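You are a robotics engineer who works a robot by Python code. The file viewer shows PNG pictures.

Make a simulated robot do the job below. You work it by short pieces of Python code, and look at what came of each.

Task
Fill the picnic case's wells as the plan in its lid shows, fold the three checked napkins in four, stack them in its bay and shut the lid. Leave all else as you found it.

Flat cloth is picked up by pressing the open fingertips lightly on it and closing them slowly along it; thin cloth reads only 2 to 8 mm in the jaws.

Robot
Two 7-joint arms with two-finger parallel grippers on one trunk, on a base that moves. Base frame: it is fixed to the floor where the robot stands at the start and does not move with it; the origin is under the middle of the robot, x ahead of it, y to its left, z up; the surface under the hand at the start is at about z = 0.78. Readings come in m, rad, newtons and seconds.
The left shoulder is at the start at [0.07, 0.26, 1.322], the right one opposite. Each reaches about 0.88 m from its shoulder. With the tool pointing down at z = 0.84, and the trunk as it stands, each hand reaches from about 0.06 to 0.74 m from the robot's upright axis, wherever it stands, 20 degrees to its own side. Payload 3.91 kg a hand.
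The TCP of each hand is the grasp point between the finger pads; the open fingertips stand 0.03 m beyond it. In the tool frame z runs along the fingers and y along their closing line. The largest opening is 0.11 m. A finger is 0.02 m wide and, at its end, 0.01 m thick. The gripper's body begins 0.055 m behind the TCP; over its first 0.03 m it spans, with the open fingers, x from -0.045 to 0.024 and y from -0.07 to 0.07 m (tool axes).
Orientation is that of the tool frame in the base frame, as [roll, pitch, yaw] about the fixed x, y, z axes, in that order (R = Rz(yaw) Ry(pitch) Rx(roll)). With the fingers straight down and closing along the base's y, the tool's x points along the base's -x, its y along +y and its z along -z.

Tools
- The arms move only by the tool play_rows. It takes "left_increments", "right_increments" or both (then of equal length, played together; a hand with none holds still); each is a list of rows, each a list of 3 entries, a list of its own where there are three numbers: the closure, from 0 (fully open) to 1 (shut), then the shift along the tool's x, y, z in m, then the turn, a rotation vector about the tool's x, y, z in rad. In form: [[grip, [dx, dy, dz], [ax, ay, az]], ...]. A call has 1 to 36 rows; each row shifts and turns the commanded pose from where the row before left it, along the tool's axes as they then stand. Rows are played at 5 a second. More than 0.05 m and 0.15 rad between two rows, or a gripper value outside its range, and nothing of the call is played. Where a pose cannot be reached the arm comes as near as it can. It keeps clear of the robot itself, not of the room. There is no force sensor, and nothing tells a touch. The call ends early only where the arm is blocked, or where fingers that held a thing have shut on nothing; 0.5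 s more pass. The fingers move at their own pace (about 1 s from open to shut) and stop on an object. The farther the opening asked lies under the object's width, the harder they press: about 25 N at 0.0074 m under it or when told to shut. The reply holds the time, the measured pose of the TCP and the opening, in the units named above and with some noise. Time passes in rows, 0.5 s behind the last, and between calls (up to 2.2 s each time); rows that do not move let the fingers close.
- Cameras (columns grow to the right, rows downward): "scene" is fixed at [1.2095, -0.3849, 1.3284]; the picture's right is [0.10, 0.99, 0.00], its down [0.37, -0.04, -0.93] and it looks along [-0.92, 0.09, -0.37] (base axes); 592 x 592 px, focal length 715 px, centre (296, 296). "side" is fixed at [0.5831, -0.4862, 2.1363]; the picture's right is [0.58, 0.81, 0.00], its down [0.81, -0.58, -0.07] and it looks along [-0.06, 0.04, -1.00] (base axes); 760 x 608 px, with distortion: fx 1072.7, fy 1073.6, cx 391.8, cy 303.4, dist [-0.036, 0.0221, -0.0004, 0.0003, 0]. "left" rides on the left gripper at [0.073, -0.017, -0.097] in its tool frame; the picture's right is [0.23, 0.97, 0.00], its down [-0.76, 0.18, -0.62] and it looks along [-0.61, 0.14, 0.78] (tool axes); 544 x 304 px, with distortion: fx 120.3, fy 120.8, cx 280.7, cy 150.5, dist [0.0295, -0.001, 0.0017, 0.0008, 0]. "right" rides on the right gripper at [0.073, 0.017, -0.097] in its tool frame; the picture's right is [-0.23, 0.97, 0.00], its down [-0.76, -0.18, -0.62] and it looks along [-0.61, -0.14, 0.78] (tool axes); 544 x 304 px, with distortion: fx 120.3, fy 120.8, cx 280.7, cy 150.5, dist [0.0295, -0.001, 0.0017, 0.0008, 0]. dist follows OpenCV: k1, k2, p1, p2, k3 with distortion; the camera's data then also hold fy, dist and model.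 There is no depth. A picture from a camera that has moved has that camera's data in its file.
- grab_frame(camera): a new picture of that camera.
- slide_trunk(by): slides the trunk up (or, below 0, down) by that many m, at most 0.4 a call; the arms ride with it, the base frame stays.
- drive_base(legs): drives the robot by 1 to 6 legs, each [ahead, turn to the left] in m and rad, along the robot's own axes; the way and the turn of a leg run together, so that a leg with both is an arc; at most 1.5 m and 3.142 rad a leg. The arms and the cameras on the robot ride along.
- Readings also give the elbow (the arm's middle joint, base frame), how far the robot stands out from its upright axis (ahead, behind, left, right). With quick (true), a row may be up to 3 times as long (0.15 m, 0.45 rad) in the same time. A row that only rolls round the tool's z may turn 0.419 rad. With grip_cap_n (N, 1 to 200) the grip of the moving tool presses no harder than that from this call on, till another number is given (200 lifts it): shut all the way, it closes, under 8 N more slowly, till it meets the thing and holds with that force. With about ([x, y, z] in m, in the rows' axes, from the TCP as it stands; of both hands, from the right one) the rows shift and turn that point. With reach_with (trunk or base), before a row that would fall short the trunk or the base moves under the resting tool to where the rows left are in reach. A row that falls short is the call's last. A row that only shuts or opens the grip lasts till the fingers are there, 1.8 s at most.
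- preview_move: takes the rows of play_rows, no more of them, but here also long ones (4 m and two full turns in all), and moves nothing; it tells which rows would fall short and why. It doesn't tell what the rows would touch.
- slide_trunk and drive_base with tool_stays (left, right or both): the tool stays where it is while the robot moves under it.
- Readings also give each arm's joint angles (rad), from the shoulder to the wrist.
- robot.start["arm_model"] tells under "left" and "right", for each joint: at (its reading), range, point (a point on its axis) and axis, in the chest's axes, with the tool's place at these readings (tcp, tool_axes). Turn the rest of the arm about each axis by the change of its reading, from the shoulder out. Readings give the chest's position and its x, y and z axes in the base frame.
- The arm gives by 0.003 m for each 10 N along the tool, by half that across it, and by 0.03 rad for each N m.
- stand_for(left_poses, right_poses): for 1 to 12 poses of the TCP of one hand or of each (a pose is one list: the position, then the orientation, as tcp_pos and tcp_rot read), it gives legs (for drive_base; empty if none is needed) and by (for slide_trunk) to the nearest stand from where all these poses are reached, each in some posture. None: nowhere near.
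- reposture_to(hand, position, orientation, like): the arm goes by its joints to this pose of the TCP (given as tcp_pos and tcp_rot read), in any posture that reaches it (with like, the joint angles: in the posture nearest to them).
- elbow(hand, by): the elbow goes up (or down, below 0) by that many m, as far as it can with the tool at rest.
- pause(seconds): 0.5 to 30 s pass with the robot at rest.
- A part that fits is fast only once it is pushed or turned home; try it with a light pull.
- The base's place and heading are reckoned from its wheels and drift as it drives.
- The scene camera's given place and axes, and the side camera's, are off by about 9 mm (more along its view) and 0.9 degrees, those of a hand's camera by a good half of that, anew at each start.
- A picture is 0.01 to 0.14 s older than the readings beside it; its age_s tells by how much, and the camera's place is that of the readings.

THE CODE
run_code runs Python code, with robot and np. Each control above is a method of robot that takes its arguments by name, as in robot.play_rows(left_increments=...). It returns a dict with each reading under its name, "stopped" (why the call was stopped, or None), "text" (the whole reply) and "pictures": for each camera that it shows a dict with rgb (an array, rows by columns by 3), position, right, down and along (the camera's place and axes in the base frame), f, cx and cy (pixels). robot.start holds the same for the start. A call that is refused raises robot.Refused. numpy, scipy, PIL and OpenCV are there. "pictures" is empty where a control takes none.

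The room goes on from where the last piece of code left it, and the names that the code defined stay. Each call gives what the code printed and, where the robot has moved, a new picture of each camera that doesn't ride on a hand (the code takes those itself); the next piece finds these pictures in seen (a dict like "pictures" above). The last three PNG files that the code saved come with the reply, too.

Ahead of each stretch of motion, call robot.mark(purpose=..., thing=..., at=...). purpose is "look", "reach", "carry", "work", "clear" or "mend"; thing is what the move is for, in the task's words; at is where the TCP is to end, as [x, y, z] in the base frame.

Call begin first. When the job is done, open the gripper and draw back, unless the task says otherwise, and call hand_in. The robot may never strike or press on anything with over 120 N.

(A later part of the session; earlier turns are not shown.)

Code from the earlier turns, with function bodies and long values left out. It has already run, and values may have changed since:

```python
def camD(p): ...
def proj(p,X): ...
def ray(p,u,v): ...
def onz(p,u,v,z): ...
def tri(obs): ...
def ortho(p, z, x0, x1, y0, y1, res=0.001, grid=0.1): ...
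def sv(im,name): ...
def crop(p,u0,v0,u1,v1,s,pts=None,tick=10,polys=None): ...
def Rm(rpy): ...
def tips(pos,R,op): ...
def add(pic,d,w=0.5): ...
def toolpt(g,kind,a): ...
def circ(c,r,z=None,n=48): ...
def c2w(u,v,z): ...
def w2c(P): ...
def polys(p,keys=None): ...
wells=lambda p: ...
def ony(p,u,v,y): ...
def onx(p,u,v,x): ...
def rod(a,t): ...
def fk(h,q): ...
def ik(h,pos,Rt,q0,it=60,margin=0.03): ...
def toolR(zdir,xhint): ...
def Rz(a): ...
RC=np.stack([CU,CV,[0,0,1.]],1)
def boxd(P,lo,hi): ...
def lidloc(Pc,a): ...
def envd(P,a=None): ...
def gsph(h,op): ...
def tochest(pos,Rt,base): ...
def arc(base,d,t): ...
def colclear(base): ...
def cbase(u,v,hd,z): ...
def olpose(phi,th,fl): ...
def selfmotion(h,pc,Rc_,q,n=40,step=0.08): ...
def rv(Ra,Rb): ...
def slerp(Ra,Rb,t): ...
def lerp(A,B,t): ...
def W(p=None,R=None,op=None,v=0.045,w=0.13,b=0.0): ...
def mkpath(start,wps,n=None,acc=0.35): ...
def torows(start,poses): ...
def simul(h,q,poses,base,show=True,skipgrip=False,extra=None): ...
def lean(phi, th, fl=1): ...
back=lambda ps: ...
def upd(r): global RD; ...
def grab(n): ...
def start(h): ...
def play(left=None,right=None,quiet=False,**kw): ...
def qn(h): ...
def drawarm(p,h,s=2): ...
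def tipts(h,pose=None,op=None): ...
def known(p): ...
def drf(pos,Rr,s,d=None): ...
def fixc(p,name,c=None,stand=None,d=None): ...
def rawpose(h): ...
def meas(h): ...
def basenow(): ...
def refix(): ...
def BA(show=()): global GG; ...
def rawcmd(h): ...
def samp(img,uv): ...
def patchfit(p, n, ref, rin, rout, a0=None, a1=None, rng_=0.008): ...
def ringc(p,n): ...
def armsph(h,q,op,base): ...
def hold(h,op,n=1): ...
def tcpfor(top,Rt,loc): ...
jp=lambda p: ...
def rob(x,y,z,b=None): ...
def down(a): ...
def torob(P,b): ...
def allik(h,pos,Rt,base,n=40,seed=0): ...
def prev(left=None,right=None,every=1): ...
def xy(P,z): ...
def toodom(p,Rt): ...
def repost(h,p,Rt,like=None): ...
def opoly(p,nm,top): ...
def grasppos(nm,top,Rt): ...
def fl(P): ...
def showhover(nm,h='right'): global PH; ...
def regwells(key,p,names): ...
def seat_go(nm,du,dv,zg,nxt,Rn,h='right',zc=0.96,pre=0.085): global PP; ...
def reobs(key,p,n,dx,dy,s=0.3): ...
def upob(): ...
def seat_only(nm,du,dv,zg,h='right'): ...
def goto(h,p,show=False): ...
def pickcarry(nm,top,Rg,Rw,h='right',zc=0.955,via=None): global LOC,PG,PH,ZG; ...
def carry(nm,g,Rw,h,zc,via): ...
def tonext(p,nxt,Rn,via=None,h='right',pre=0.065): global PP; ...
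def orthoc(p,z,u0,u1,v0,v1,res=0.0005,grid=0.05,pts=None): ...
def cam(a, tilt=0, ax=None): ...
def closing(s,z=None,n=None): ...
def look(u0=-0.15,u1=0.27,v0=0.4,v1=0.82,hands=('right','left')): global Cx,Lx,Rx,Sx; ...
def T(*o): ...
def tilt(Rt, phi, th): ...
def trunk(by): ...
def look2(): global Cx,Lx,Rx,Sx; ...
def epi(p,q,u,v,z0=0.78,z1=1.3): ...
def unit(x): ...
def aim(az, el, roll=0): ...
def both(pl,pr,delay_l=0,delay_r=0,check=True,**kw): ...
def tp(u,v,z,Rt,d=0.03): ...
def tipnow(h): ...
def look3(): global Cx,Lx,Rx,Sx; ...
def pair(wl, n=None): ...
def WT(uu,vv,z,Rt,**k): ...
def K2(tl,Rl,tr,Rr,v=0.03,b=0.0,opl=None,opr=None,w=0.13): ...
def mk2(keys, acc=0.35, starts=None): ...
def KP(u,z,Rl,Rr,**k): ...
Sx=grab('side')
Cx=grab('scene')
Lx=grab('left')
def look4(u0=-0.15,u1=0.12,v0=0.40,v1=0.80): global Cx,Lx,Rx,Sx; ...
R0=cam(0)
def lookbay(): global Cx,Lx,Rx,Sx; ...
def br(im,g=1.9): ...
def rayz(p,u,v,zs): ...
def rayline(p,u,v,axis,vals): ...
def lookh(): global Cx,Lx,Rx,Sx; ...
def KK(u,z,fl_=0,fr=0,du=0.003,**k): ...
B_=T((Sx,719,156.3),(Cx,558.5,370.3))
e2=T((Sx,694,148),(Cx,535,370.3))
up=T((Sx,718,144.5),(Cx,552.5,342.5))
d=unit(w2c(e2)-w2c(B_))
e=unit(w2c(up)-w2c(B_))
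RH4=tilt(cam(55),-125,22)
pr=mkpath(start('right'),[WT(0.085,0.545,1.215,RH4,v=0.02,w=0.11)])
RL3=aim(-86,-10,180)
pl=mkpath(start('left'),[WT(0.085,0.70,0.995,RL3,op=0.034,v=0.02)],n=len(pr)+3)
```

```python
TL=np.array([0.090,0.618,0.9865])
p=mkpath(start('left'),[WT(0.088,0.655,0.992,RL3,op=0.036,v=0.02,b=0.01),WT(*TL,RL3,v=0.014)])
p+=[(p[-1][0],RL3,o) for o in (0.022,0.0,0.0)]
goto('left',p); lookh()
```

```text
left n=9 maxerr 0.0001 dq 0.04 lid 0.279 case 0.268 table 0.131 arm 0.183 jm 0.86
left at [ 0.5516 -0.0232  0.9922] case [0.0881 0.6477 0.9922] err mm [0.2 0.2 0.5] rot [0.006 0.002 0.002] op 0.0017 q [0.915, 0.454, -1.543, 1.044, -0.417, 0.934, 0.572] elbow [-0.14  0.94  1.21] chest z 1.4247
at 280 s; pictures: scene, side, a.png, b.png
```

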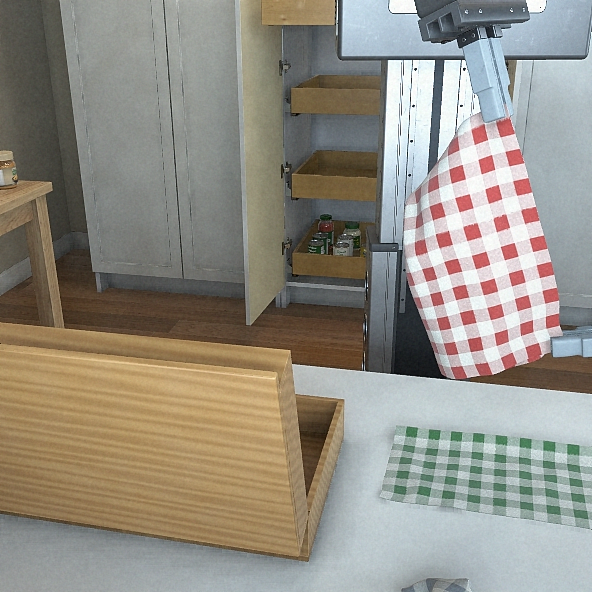

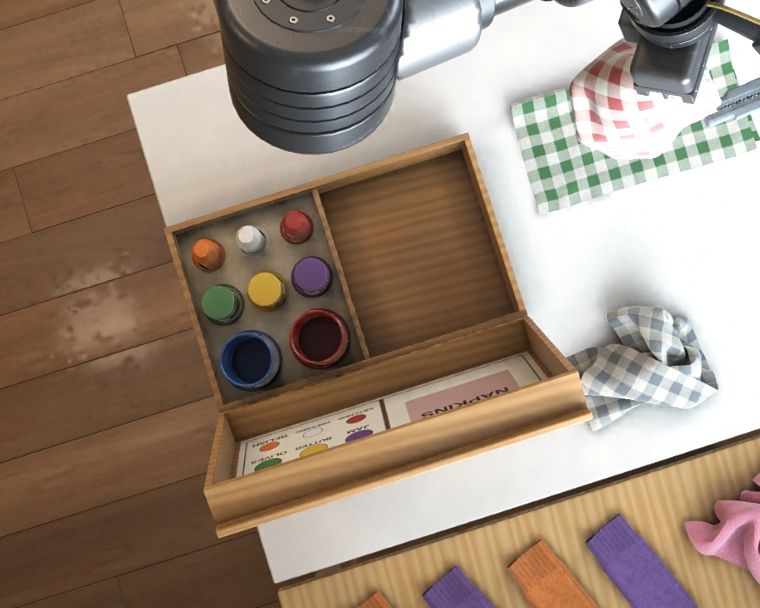

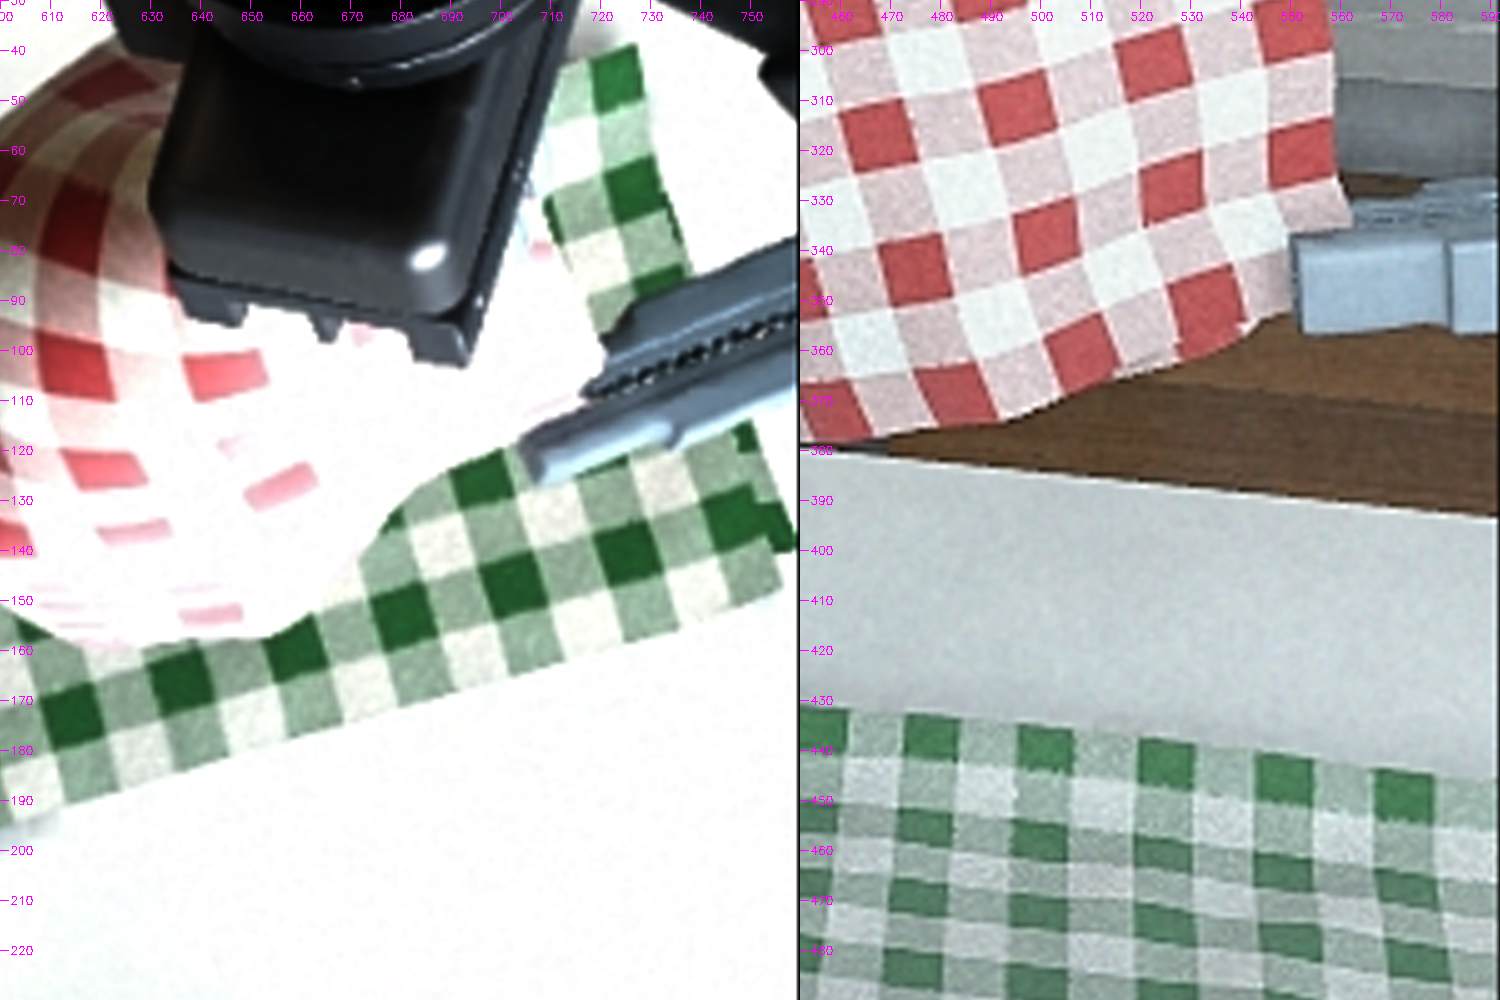

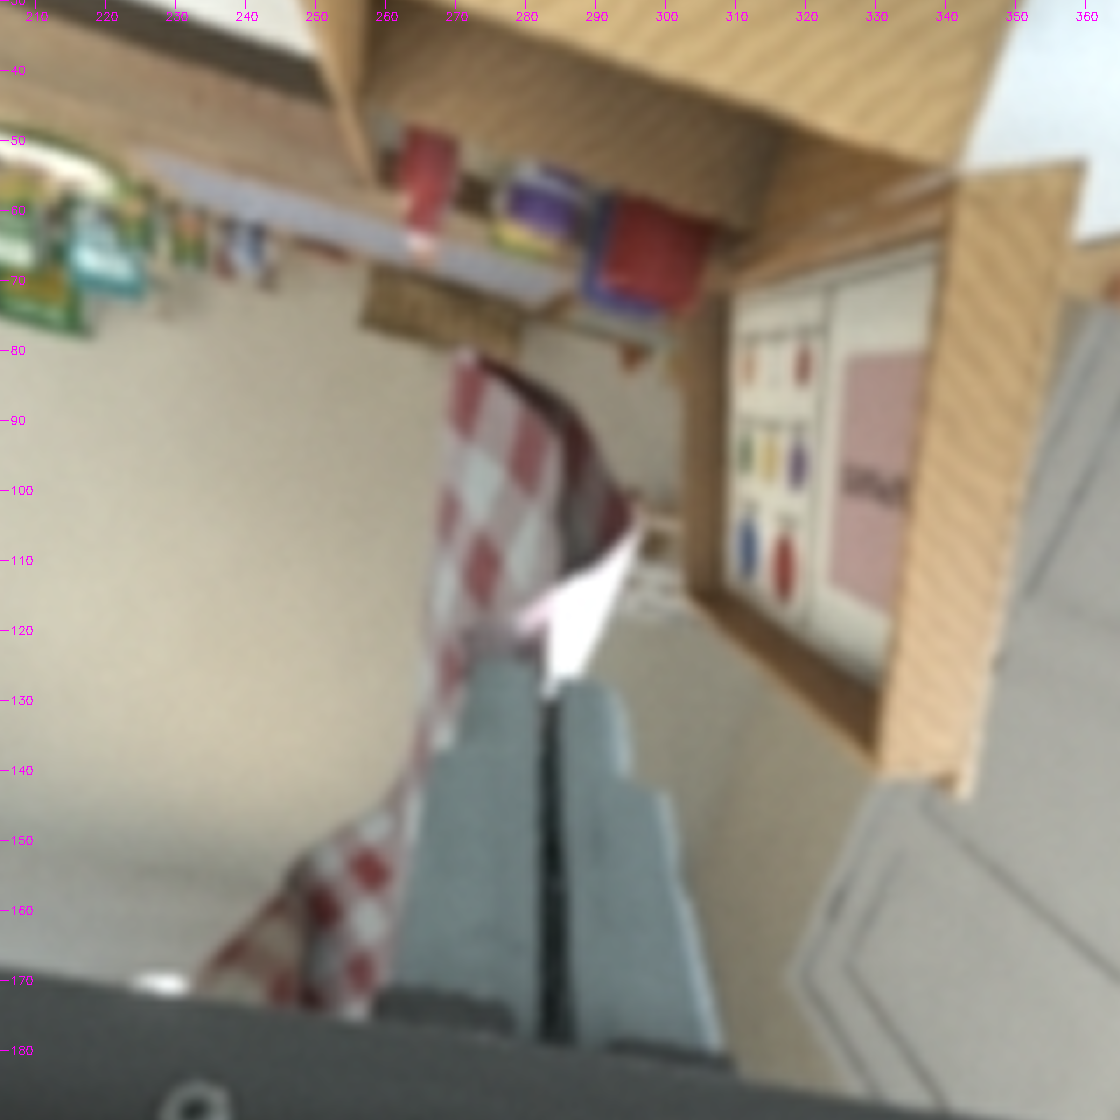

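```python
RLh=tilt(cam(90),110,35)
RRr=tilt(cam(25),-120,18)
pl,pr=mk2([K2((0.095,0.70,1.09),slerp(RL3,RLh,0.5),(0.085,0.555,1.19),slerp(RH4,RRr,0.5),v=0.035,b=0.04),K2((0.10,0.785,1.23),RLh,(0.085,0.61,1.12),RRr,v=0.035)])
print(np.round([np.linalg.norm((a[0]+0.03*a[1][:,2])-(b[0]+0.03*b[1][:,2])) for a,b in zip(pl,pr)],3))
pr+=[(pr[-1][0],pr[-1][1],o) for o in (0.02,0.05)]
robot.mark(purpose='mend',thing='red checked napkin',at=fl(pl[-1][0]))
both(pl,pr); look3()
```

```text
[0.231 0.214 0.196 0.183 0.172 0.162 0.158 0.165 0.181 0.198 0.207]
left n=13 maxerr 0.0002 dq 0.13 lid 0.296 case 0.281 table 0.146 arm 0.200 jm 0.39
right n=13 maxerr 0.0001 dq 0.06 lid 0.275 case 0.332 table 0.332 arm 0.338 jm 0.35
left at [0.6058 0.1215 1.2556] case [0.0946 0.802  1.2556] err mm [0.7 0.7 1. ] rot [0.004 0.003 0.007] op 0.0017 q [1.71, 0.829, -1.618, 1.735, -1.049, 0.374, 0.84] elbow [-0.17  1.05  1.46] chest z 1.427
right at [ 0.5309 -0.0658  1.1502] case [0.0816 0.6007 1.1502] err mm [ 0.8 -1.6  1.7] rot [0.004 0.002 0.   ] op 0.0499 q [1.684, 0.093, -1.822, 1.74, -1.089, -0.152, -0.183] elbow [0.08 0.3  1.46] chest z 1.427
at 283 s; pictures: scene, side, a.png, b.png
```

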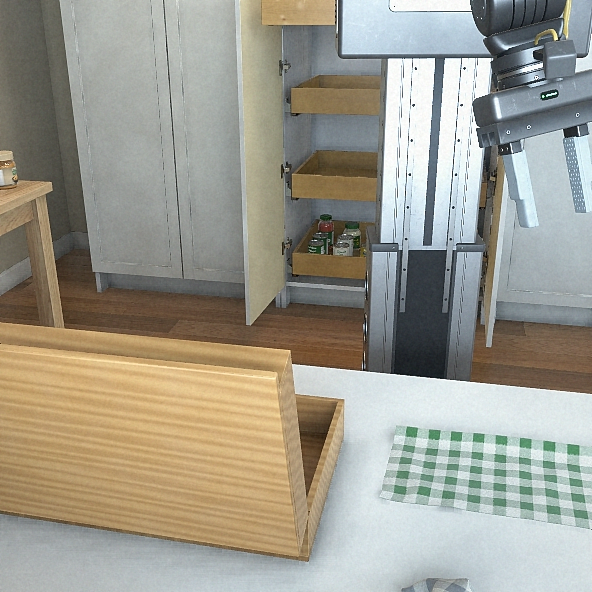

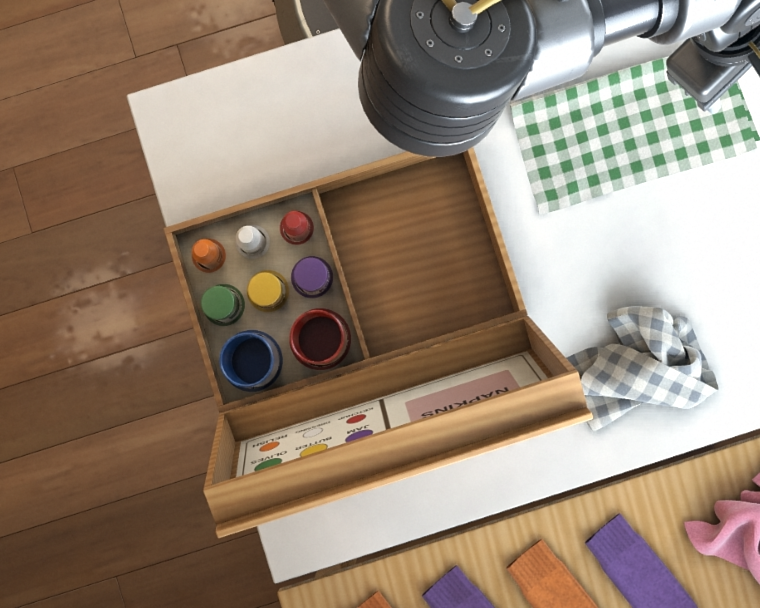

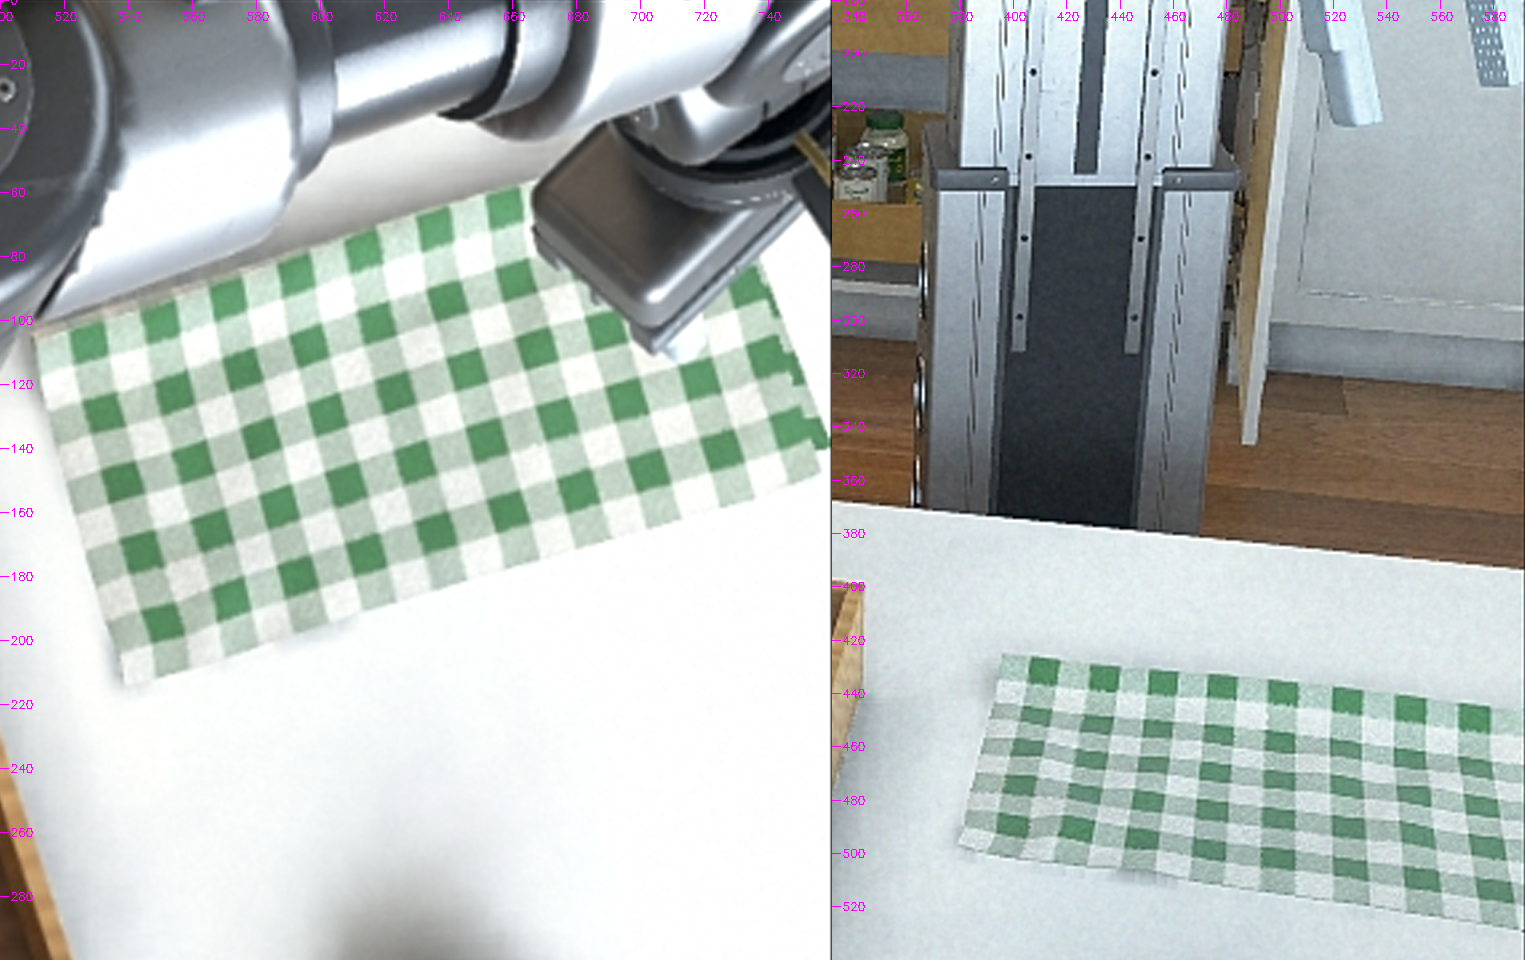

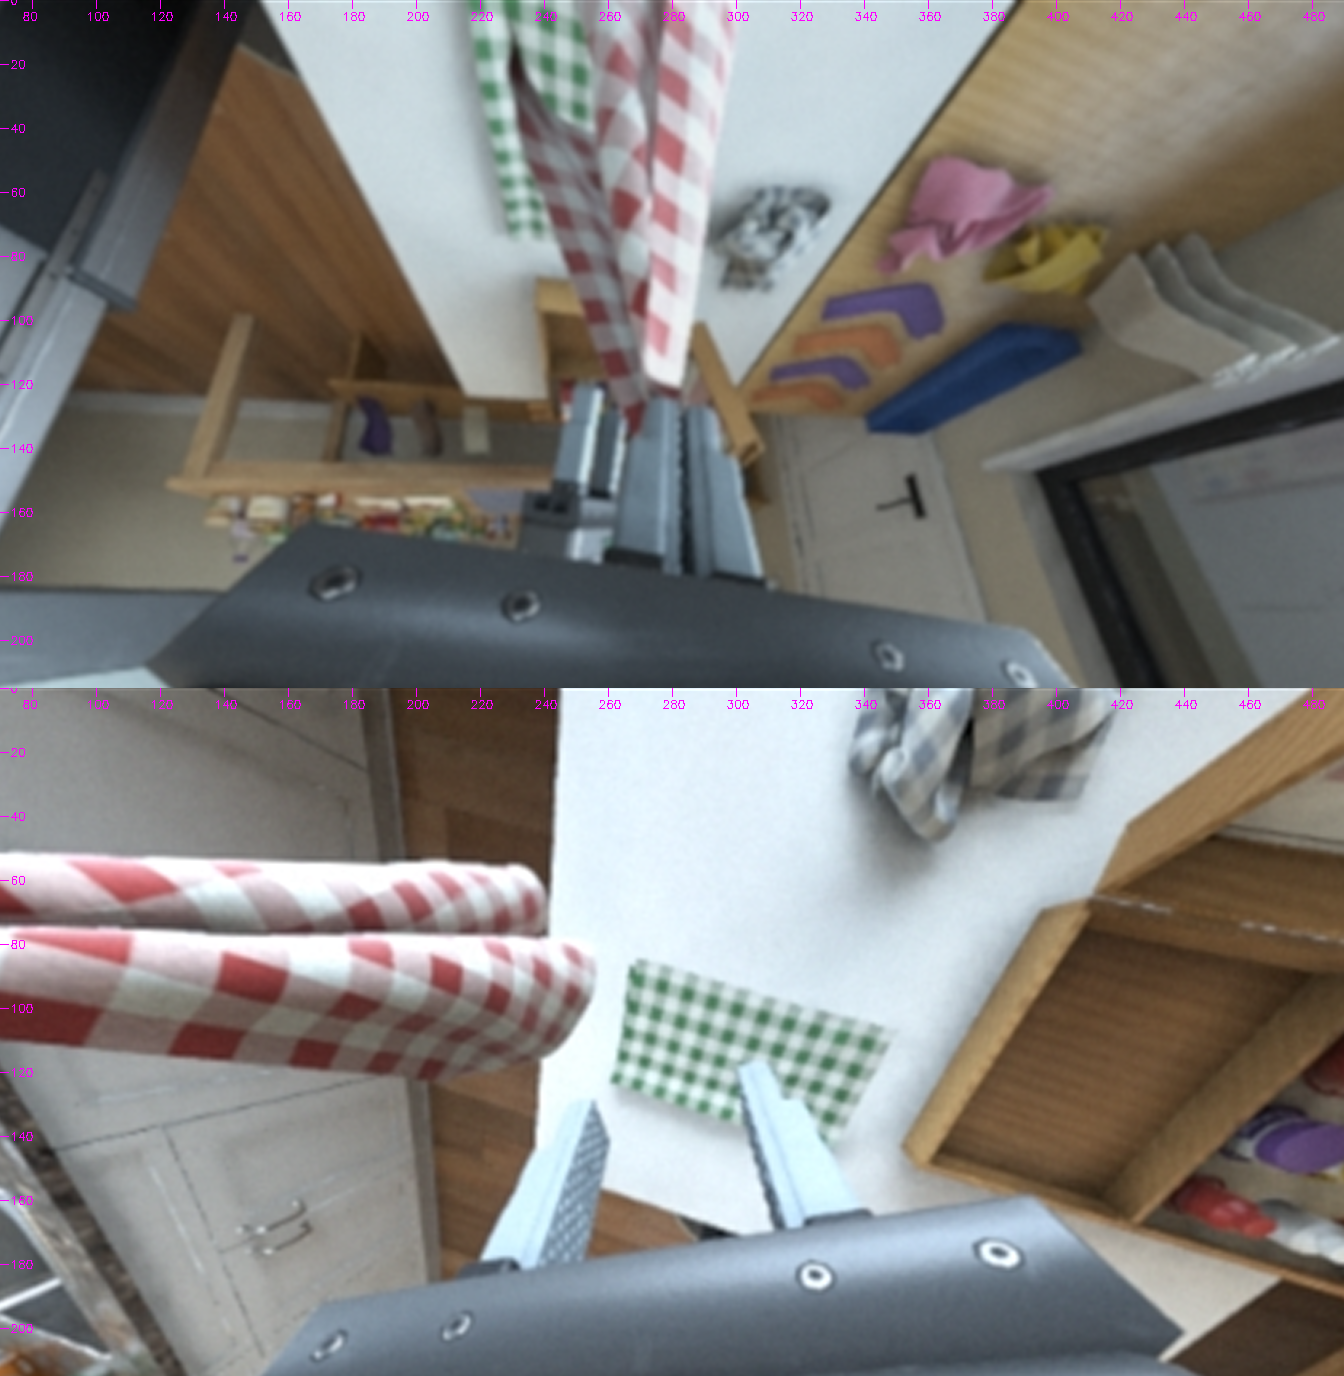

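```python
RP=cam(-0.5); P3=c2w(0.044,0.598,0.8063)
p=mkpath(start('right'),[W(xy(P3,0.88),RP,0.06,v=0.04,b=0.03),W(xy(P3,0.818),v=0.03),W(P3,v=0.005)])
p+=[p[-1]]+[(P3,RP,o) for o in np.arange(0.055,0.029,-0.005)]
robot.mark(purpose='reach',thing='green checked napkin',at=fl(P3))
goto('right',p); look4(-0.12,0.18,0.40,0.80)
```

```text
right n=20 maxerr 0.0002 dq 0.16 lid 0.206 case 0.141 table -0.005 arm 0.166 jm 0.06
right at [ 0.4952 -0.0567  0.8114] case [0.0449 0.5983 0.8114] err mm [1.  0.  5.1] rot [-0.001  0.004  0.001] op 0.0296 q [0.979, -0.318, -2.089, 0.538, -0.939, -0.051, -0.38] elbow [-0.04  0.43  1.22] chest z 1.4254
at 289 s; pictures: scene, side, a.png, b.png
```

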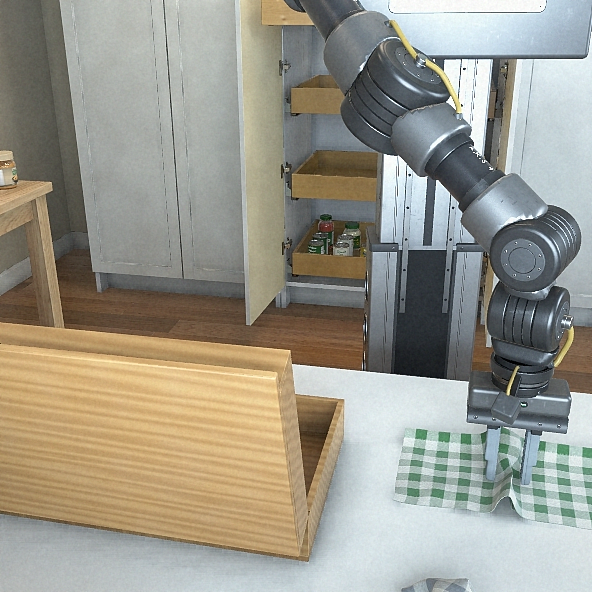

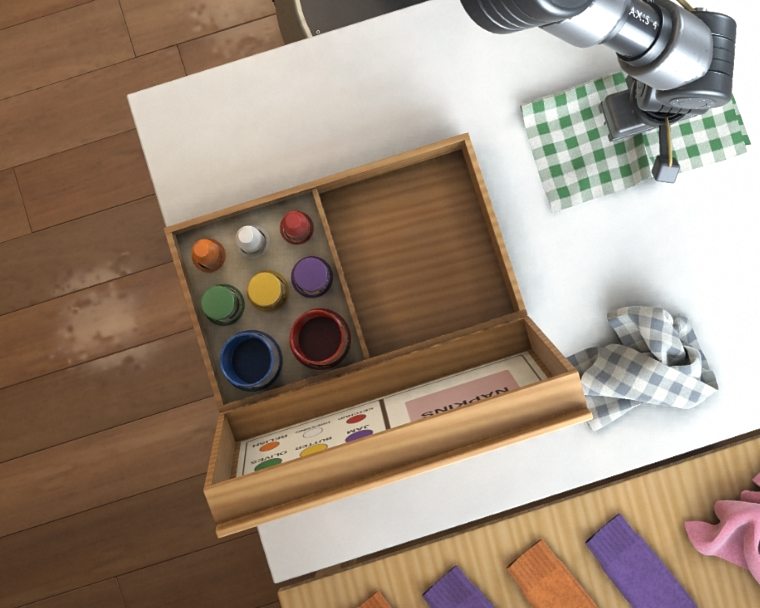

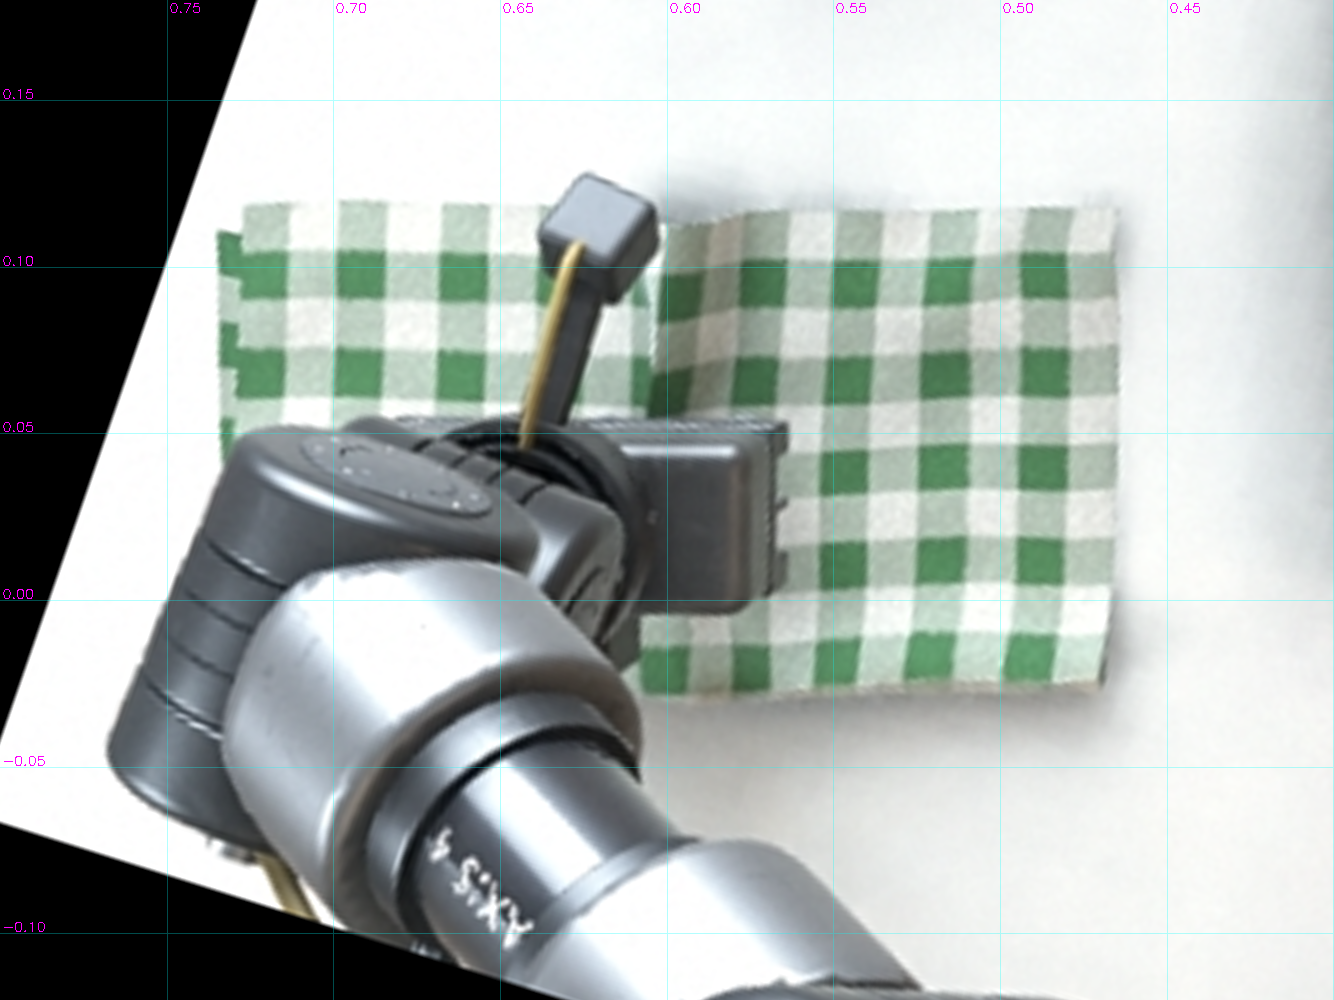

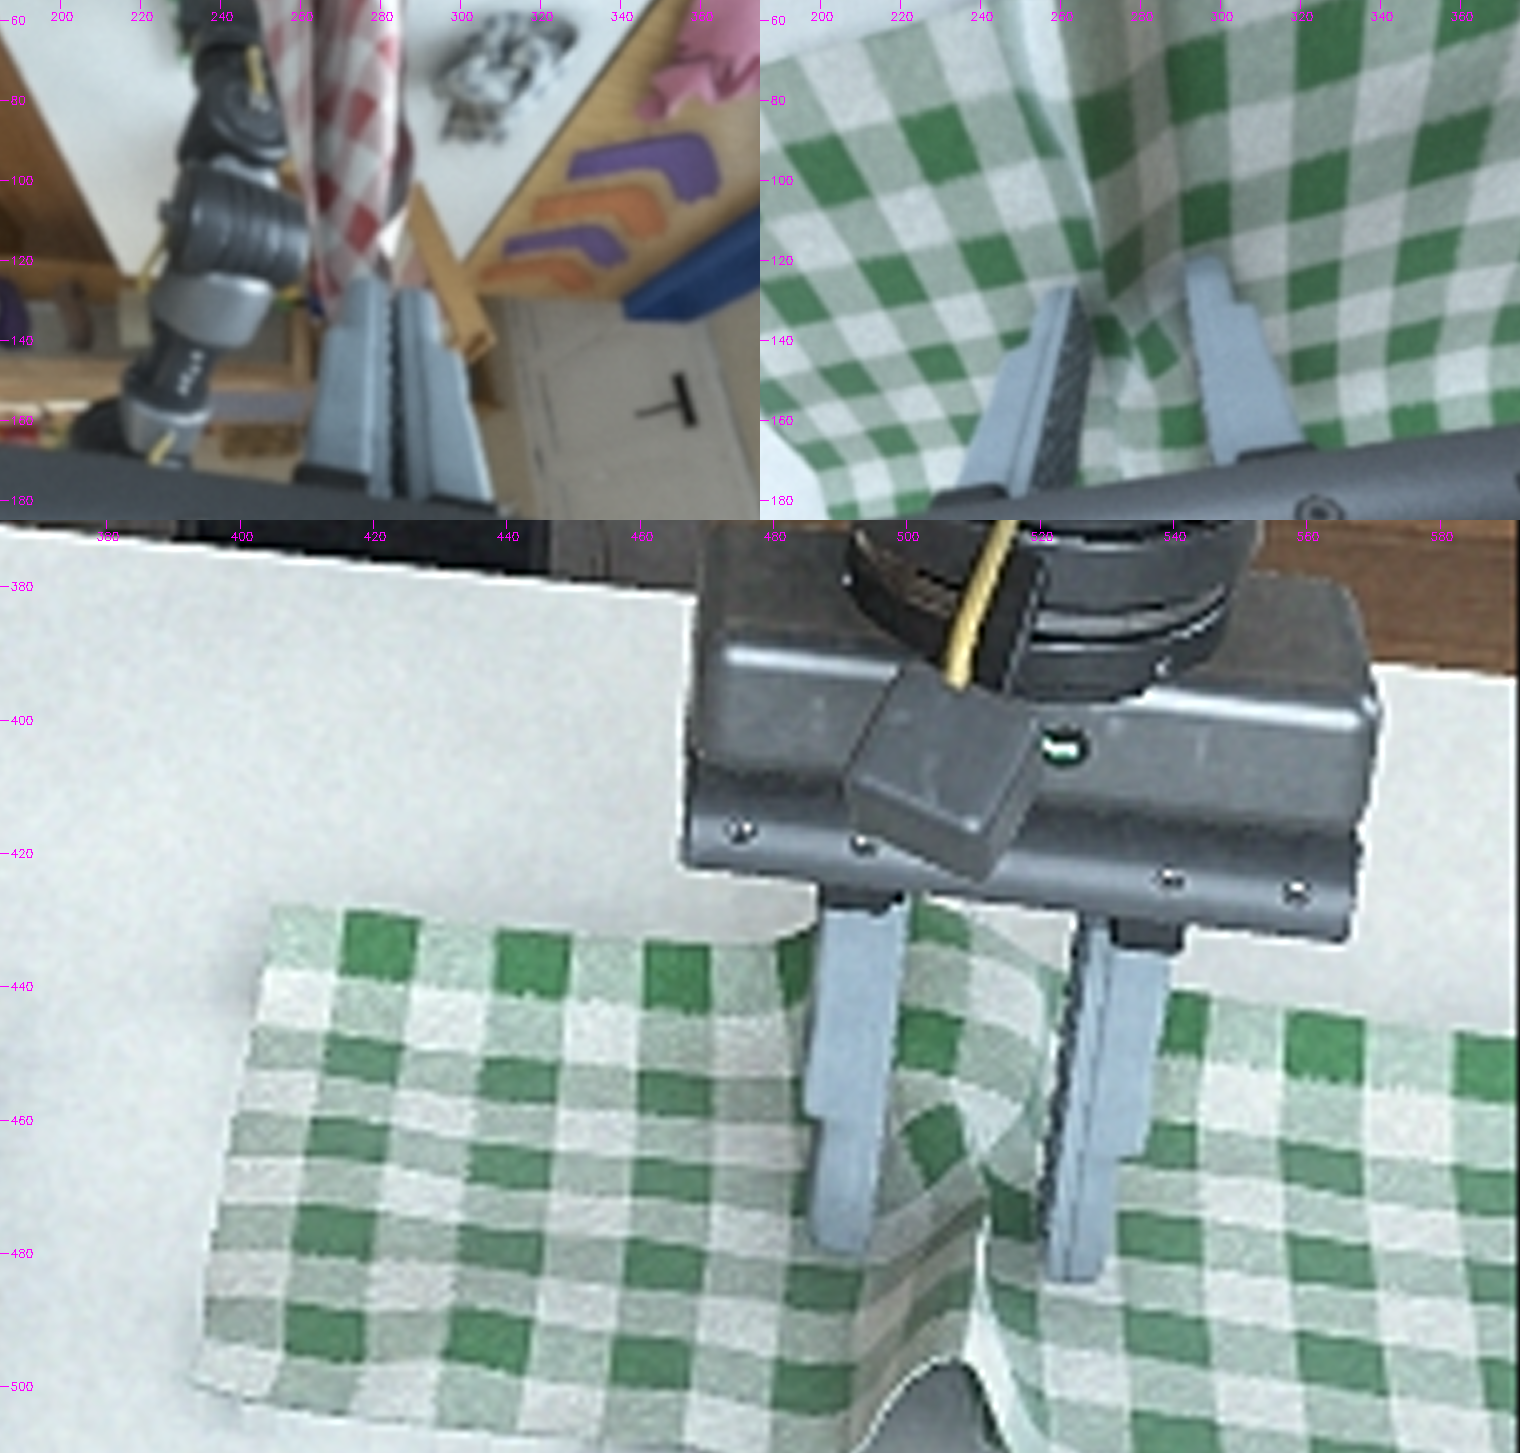

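```python
robot.mark(purpose='work',thing='green checked napkin',at=fl(c2w(0.095,0.49,0.975)))
play(right=[(P3,RP,o) for o in (0.025,0.02,0.015,0.0,0.0)])
if meas('right')[2]>0.002:
    p=mkpath(start('right'),[W(xy(P3,0.84),v=0.014,b=0.01),W(c2w(0.048,0.595,0.955),v=0.024,b=0.03),W(c2w(0.095,0.49,0.975),R0,v=0.025)])
    goto('right',p)
look3()
```

```text
right at [ 0.4952 -0.0575  0.8114] case [0.0452 0.5976 0.8114] err mm [ 1.  -0.8  5.1] rot [ 0.006  0.002 -0.002] op 0.0026 q [0.981, -0.312, -2.087, 0.545, -0.935, -0.051, -0.384] elbow [-0.04  0.43  1.22] chest z 1.4254
right n=13 maxerr 0.0001 dq 0.11 lid 0.135 case 0.141 table 0.007 arm 0.178 jm 0.10
right at [ 0.5095 -0.1762  0.977 ] case [0.0957 0.4892 0.977 ] err mm [ 0.4 -1.   2. ] rot [0.007 0.    0.007] op 0.0026 q [1.314, 0.182, -1.82, 1.431, -1.236, -0.208, -0.127] elbow [0.07 0.27 1.32] chest z 1.4253
at 294 s; pictures: scene, side, a.png, b.png
```

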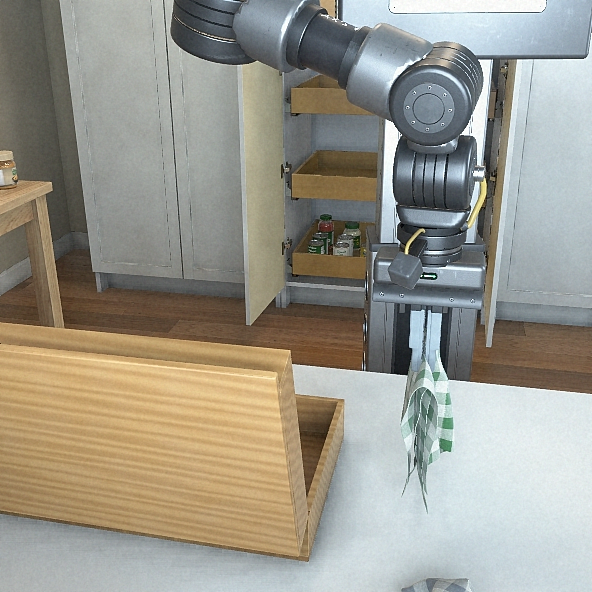

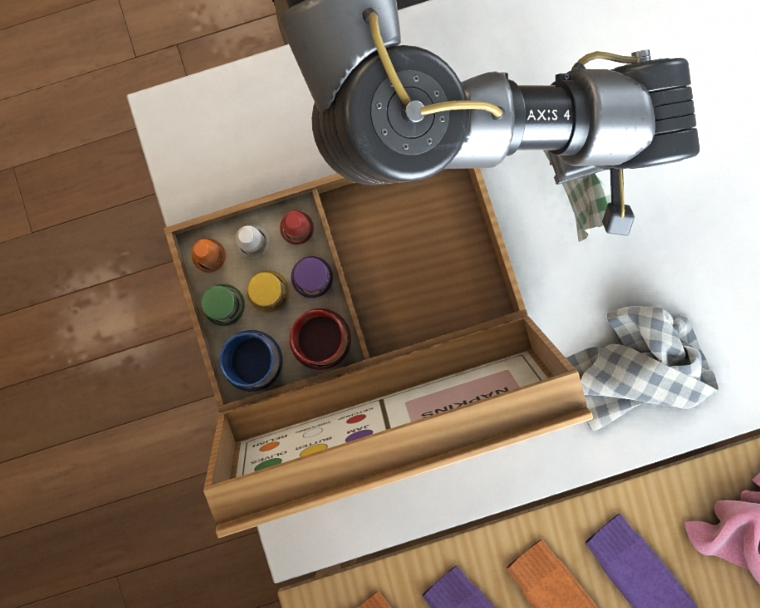

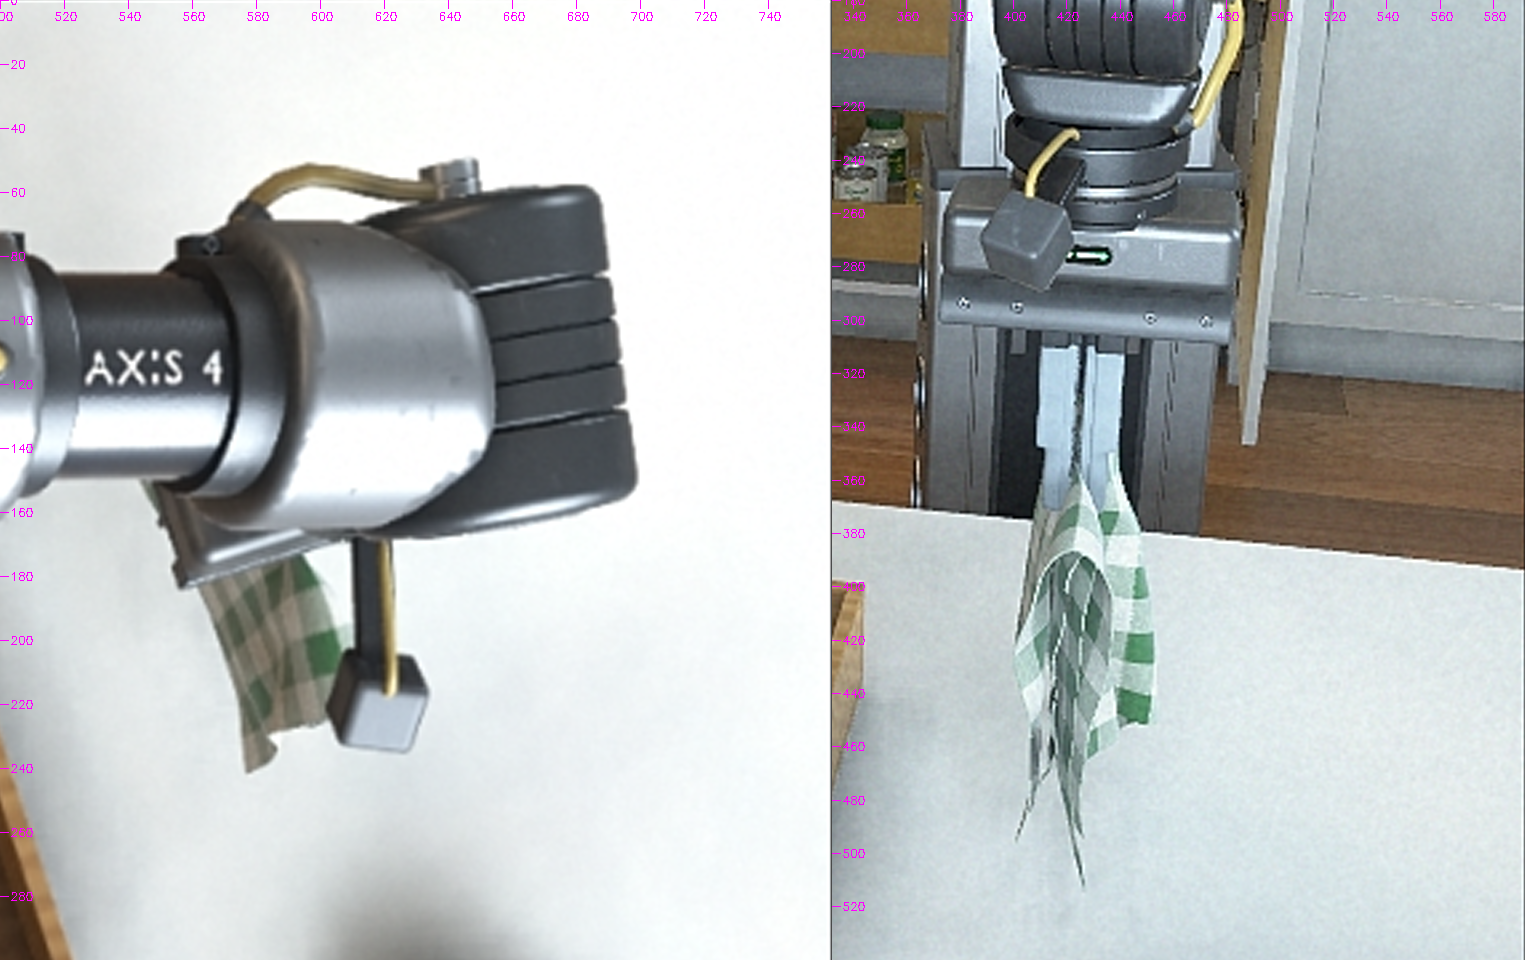

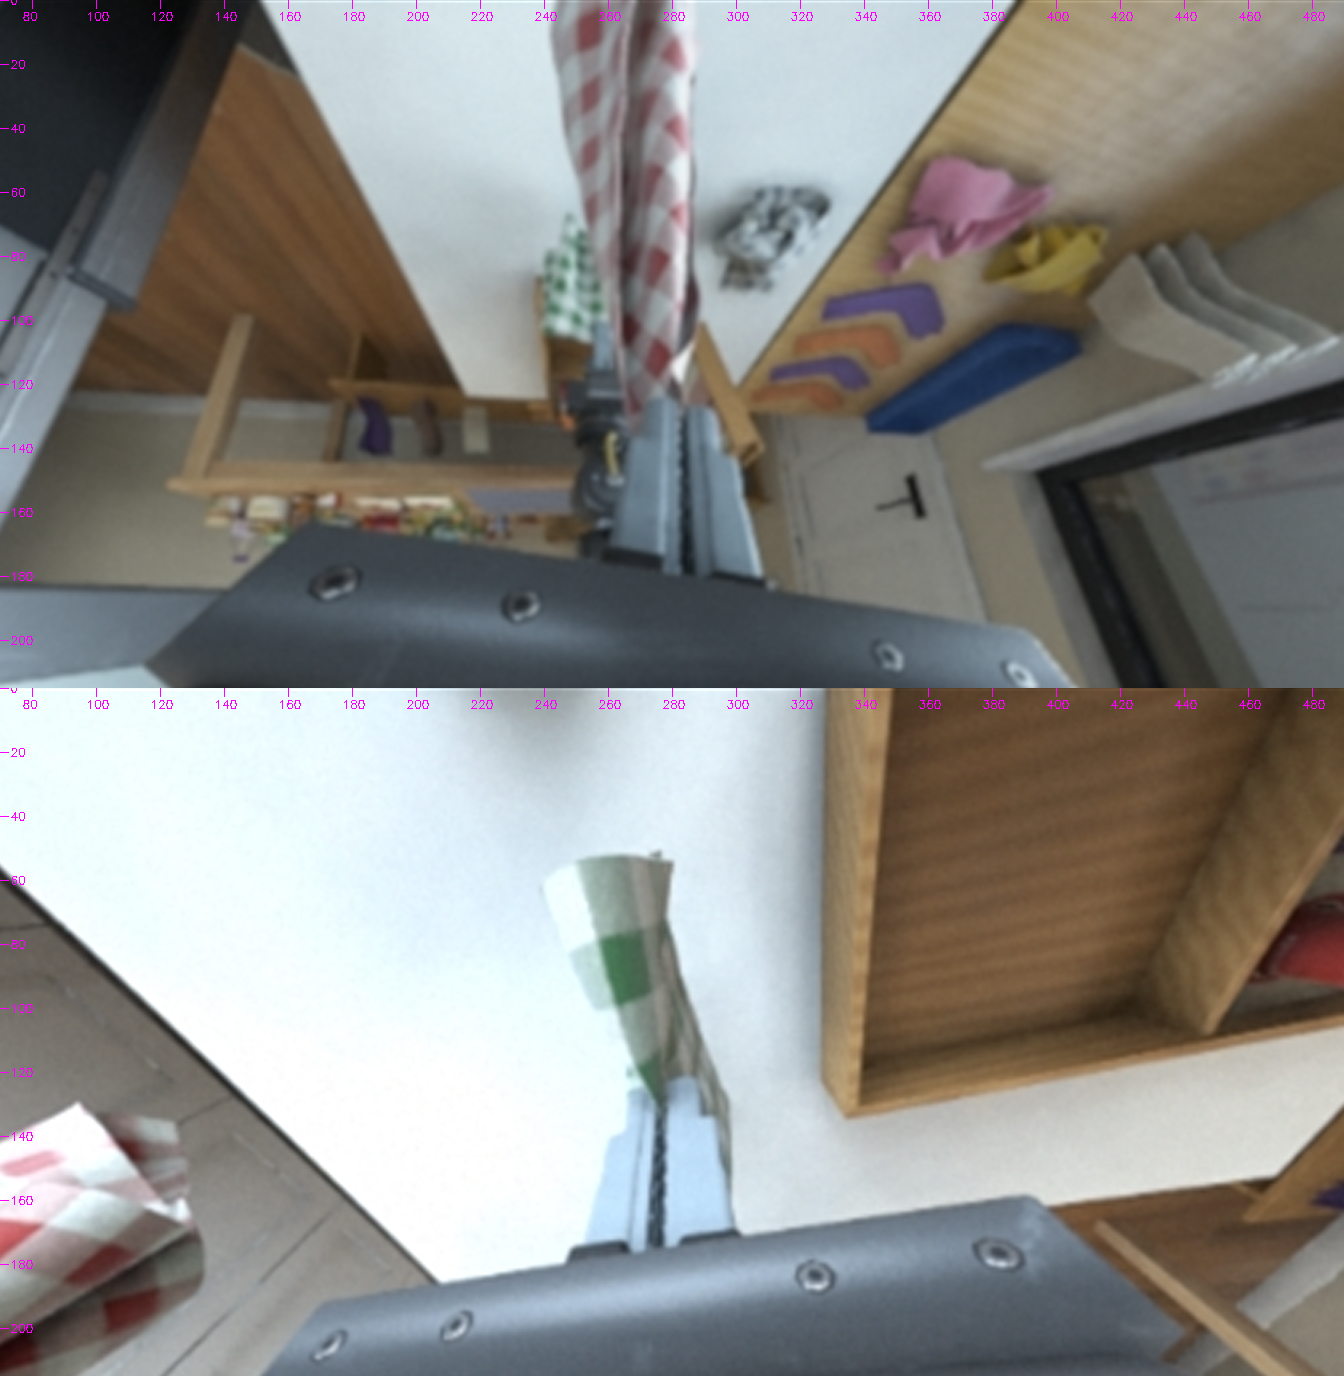

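```python
robot.mark(purpose='carry',thing='green checked napkin',at=fl(tp(0.114,0.232,0.801,R0)))
p=mkpath(start('right'),[WT(0.110,0.425,0.925,R0,v=0.025,b=0.02),WT(0.114,0.375,0.882,R0,v=0.018,b=0.02),WT(0.114,0.30,0.838,R0,v=0.016,b=0.02),WT(0.114,0.262,0.812,R0,v=0.014,b=0.01),WT(0.114,0.232,0.801,R0,v=0.012)])
goto('right',p); lookbay()
```

```text
right n=19 maxerr 0.0002 dq 0.05 lid 0.047 case -0.036 table 0.020 arm 0.107 jm 0.24
right at [ 0.4475 -0.4268  0.8319] case [0.1146 0.2317 0.8319] err mm [ 0.5 -0.4  0.9] rot [ 0.006 -0.    -0.002] op 0.0026 q [1.101, 0.62, -2.021, 1.283, -0.77, -0.175, -0.702] elbow [0.02 0.1  1.27] chest z 1.4256
at 299 s; pictures: scene, side, a.png, b.png
```

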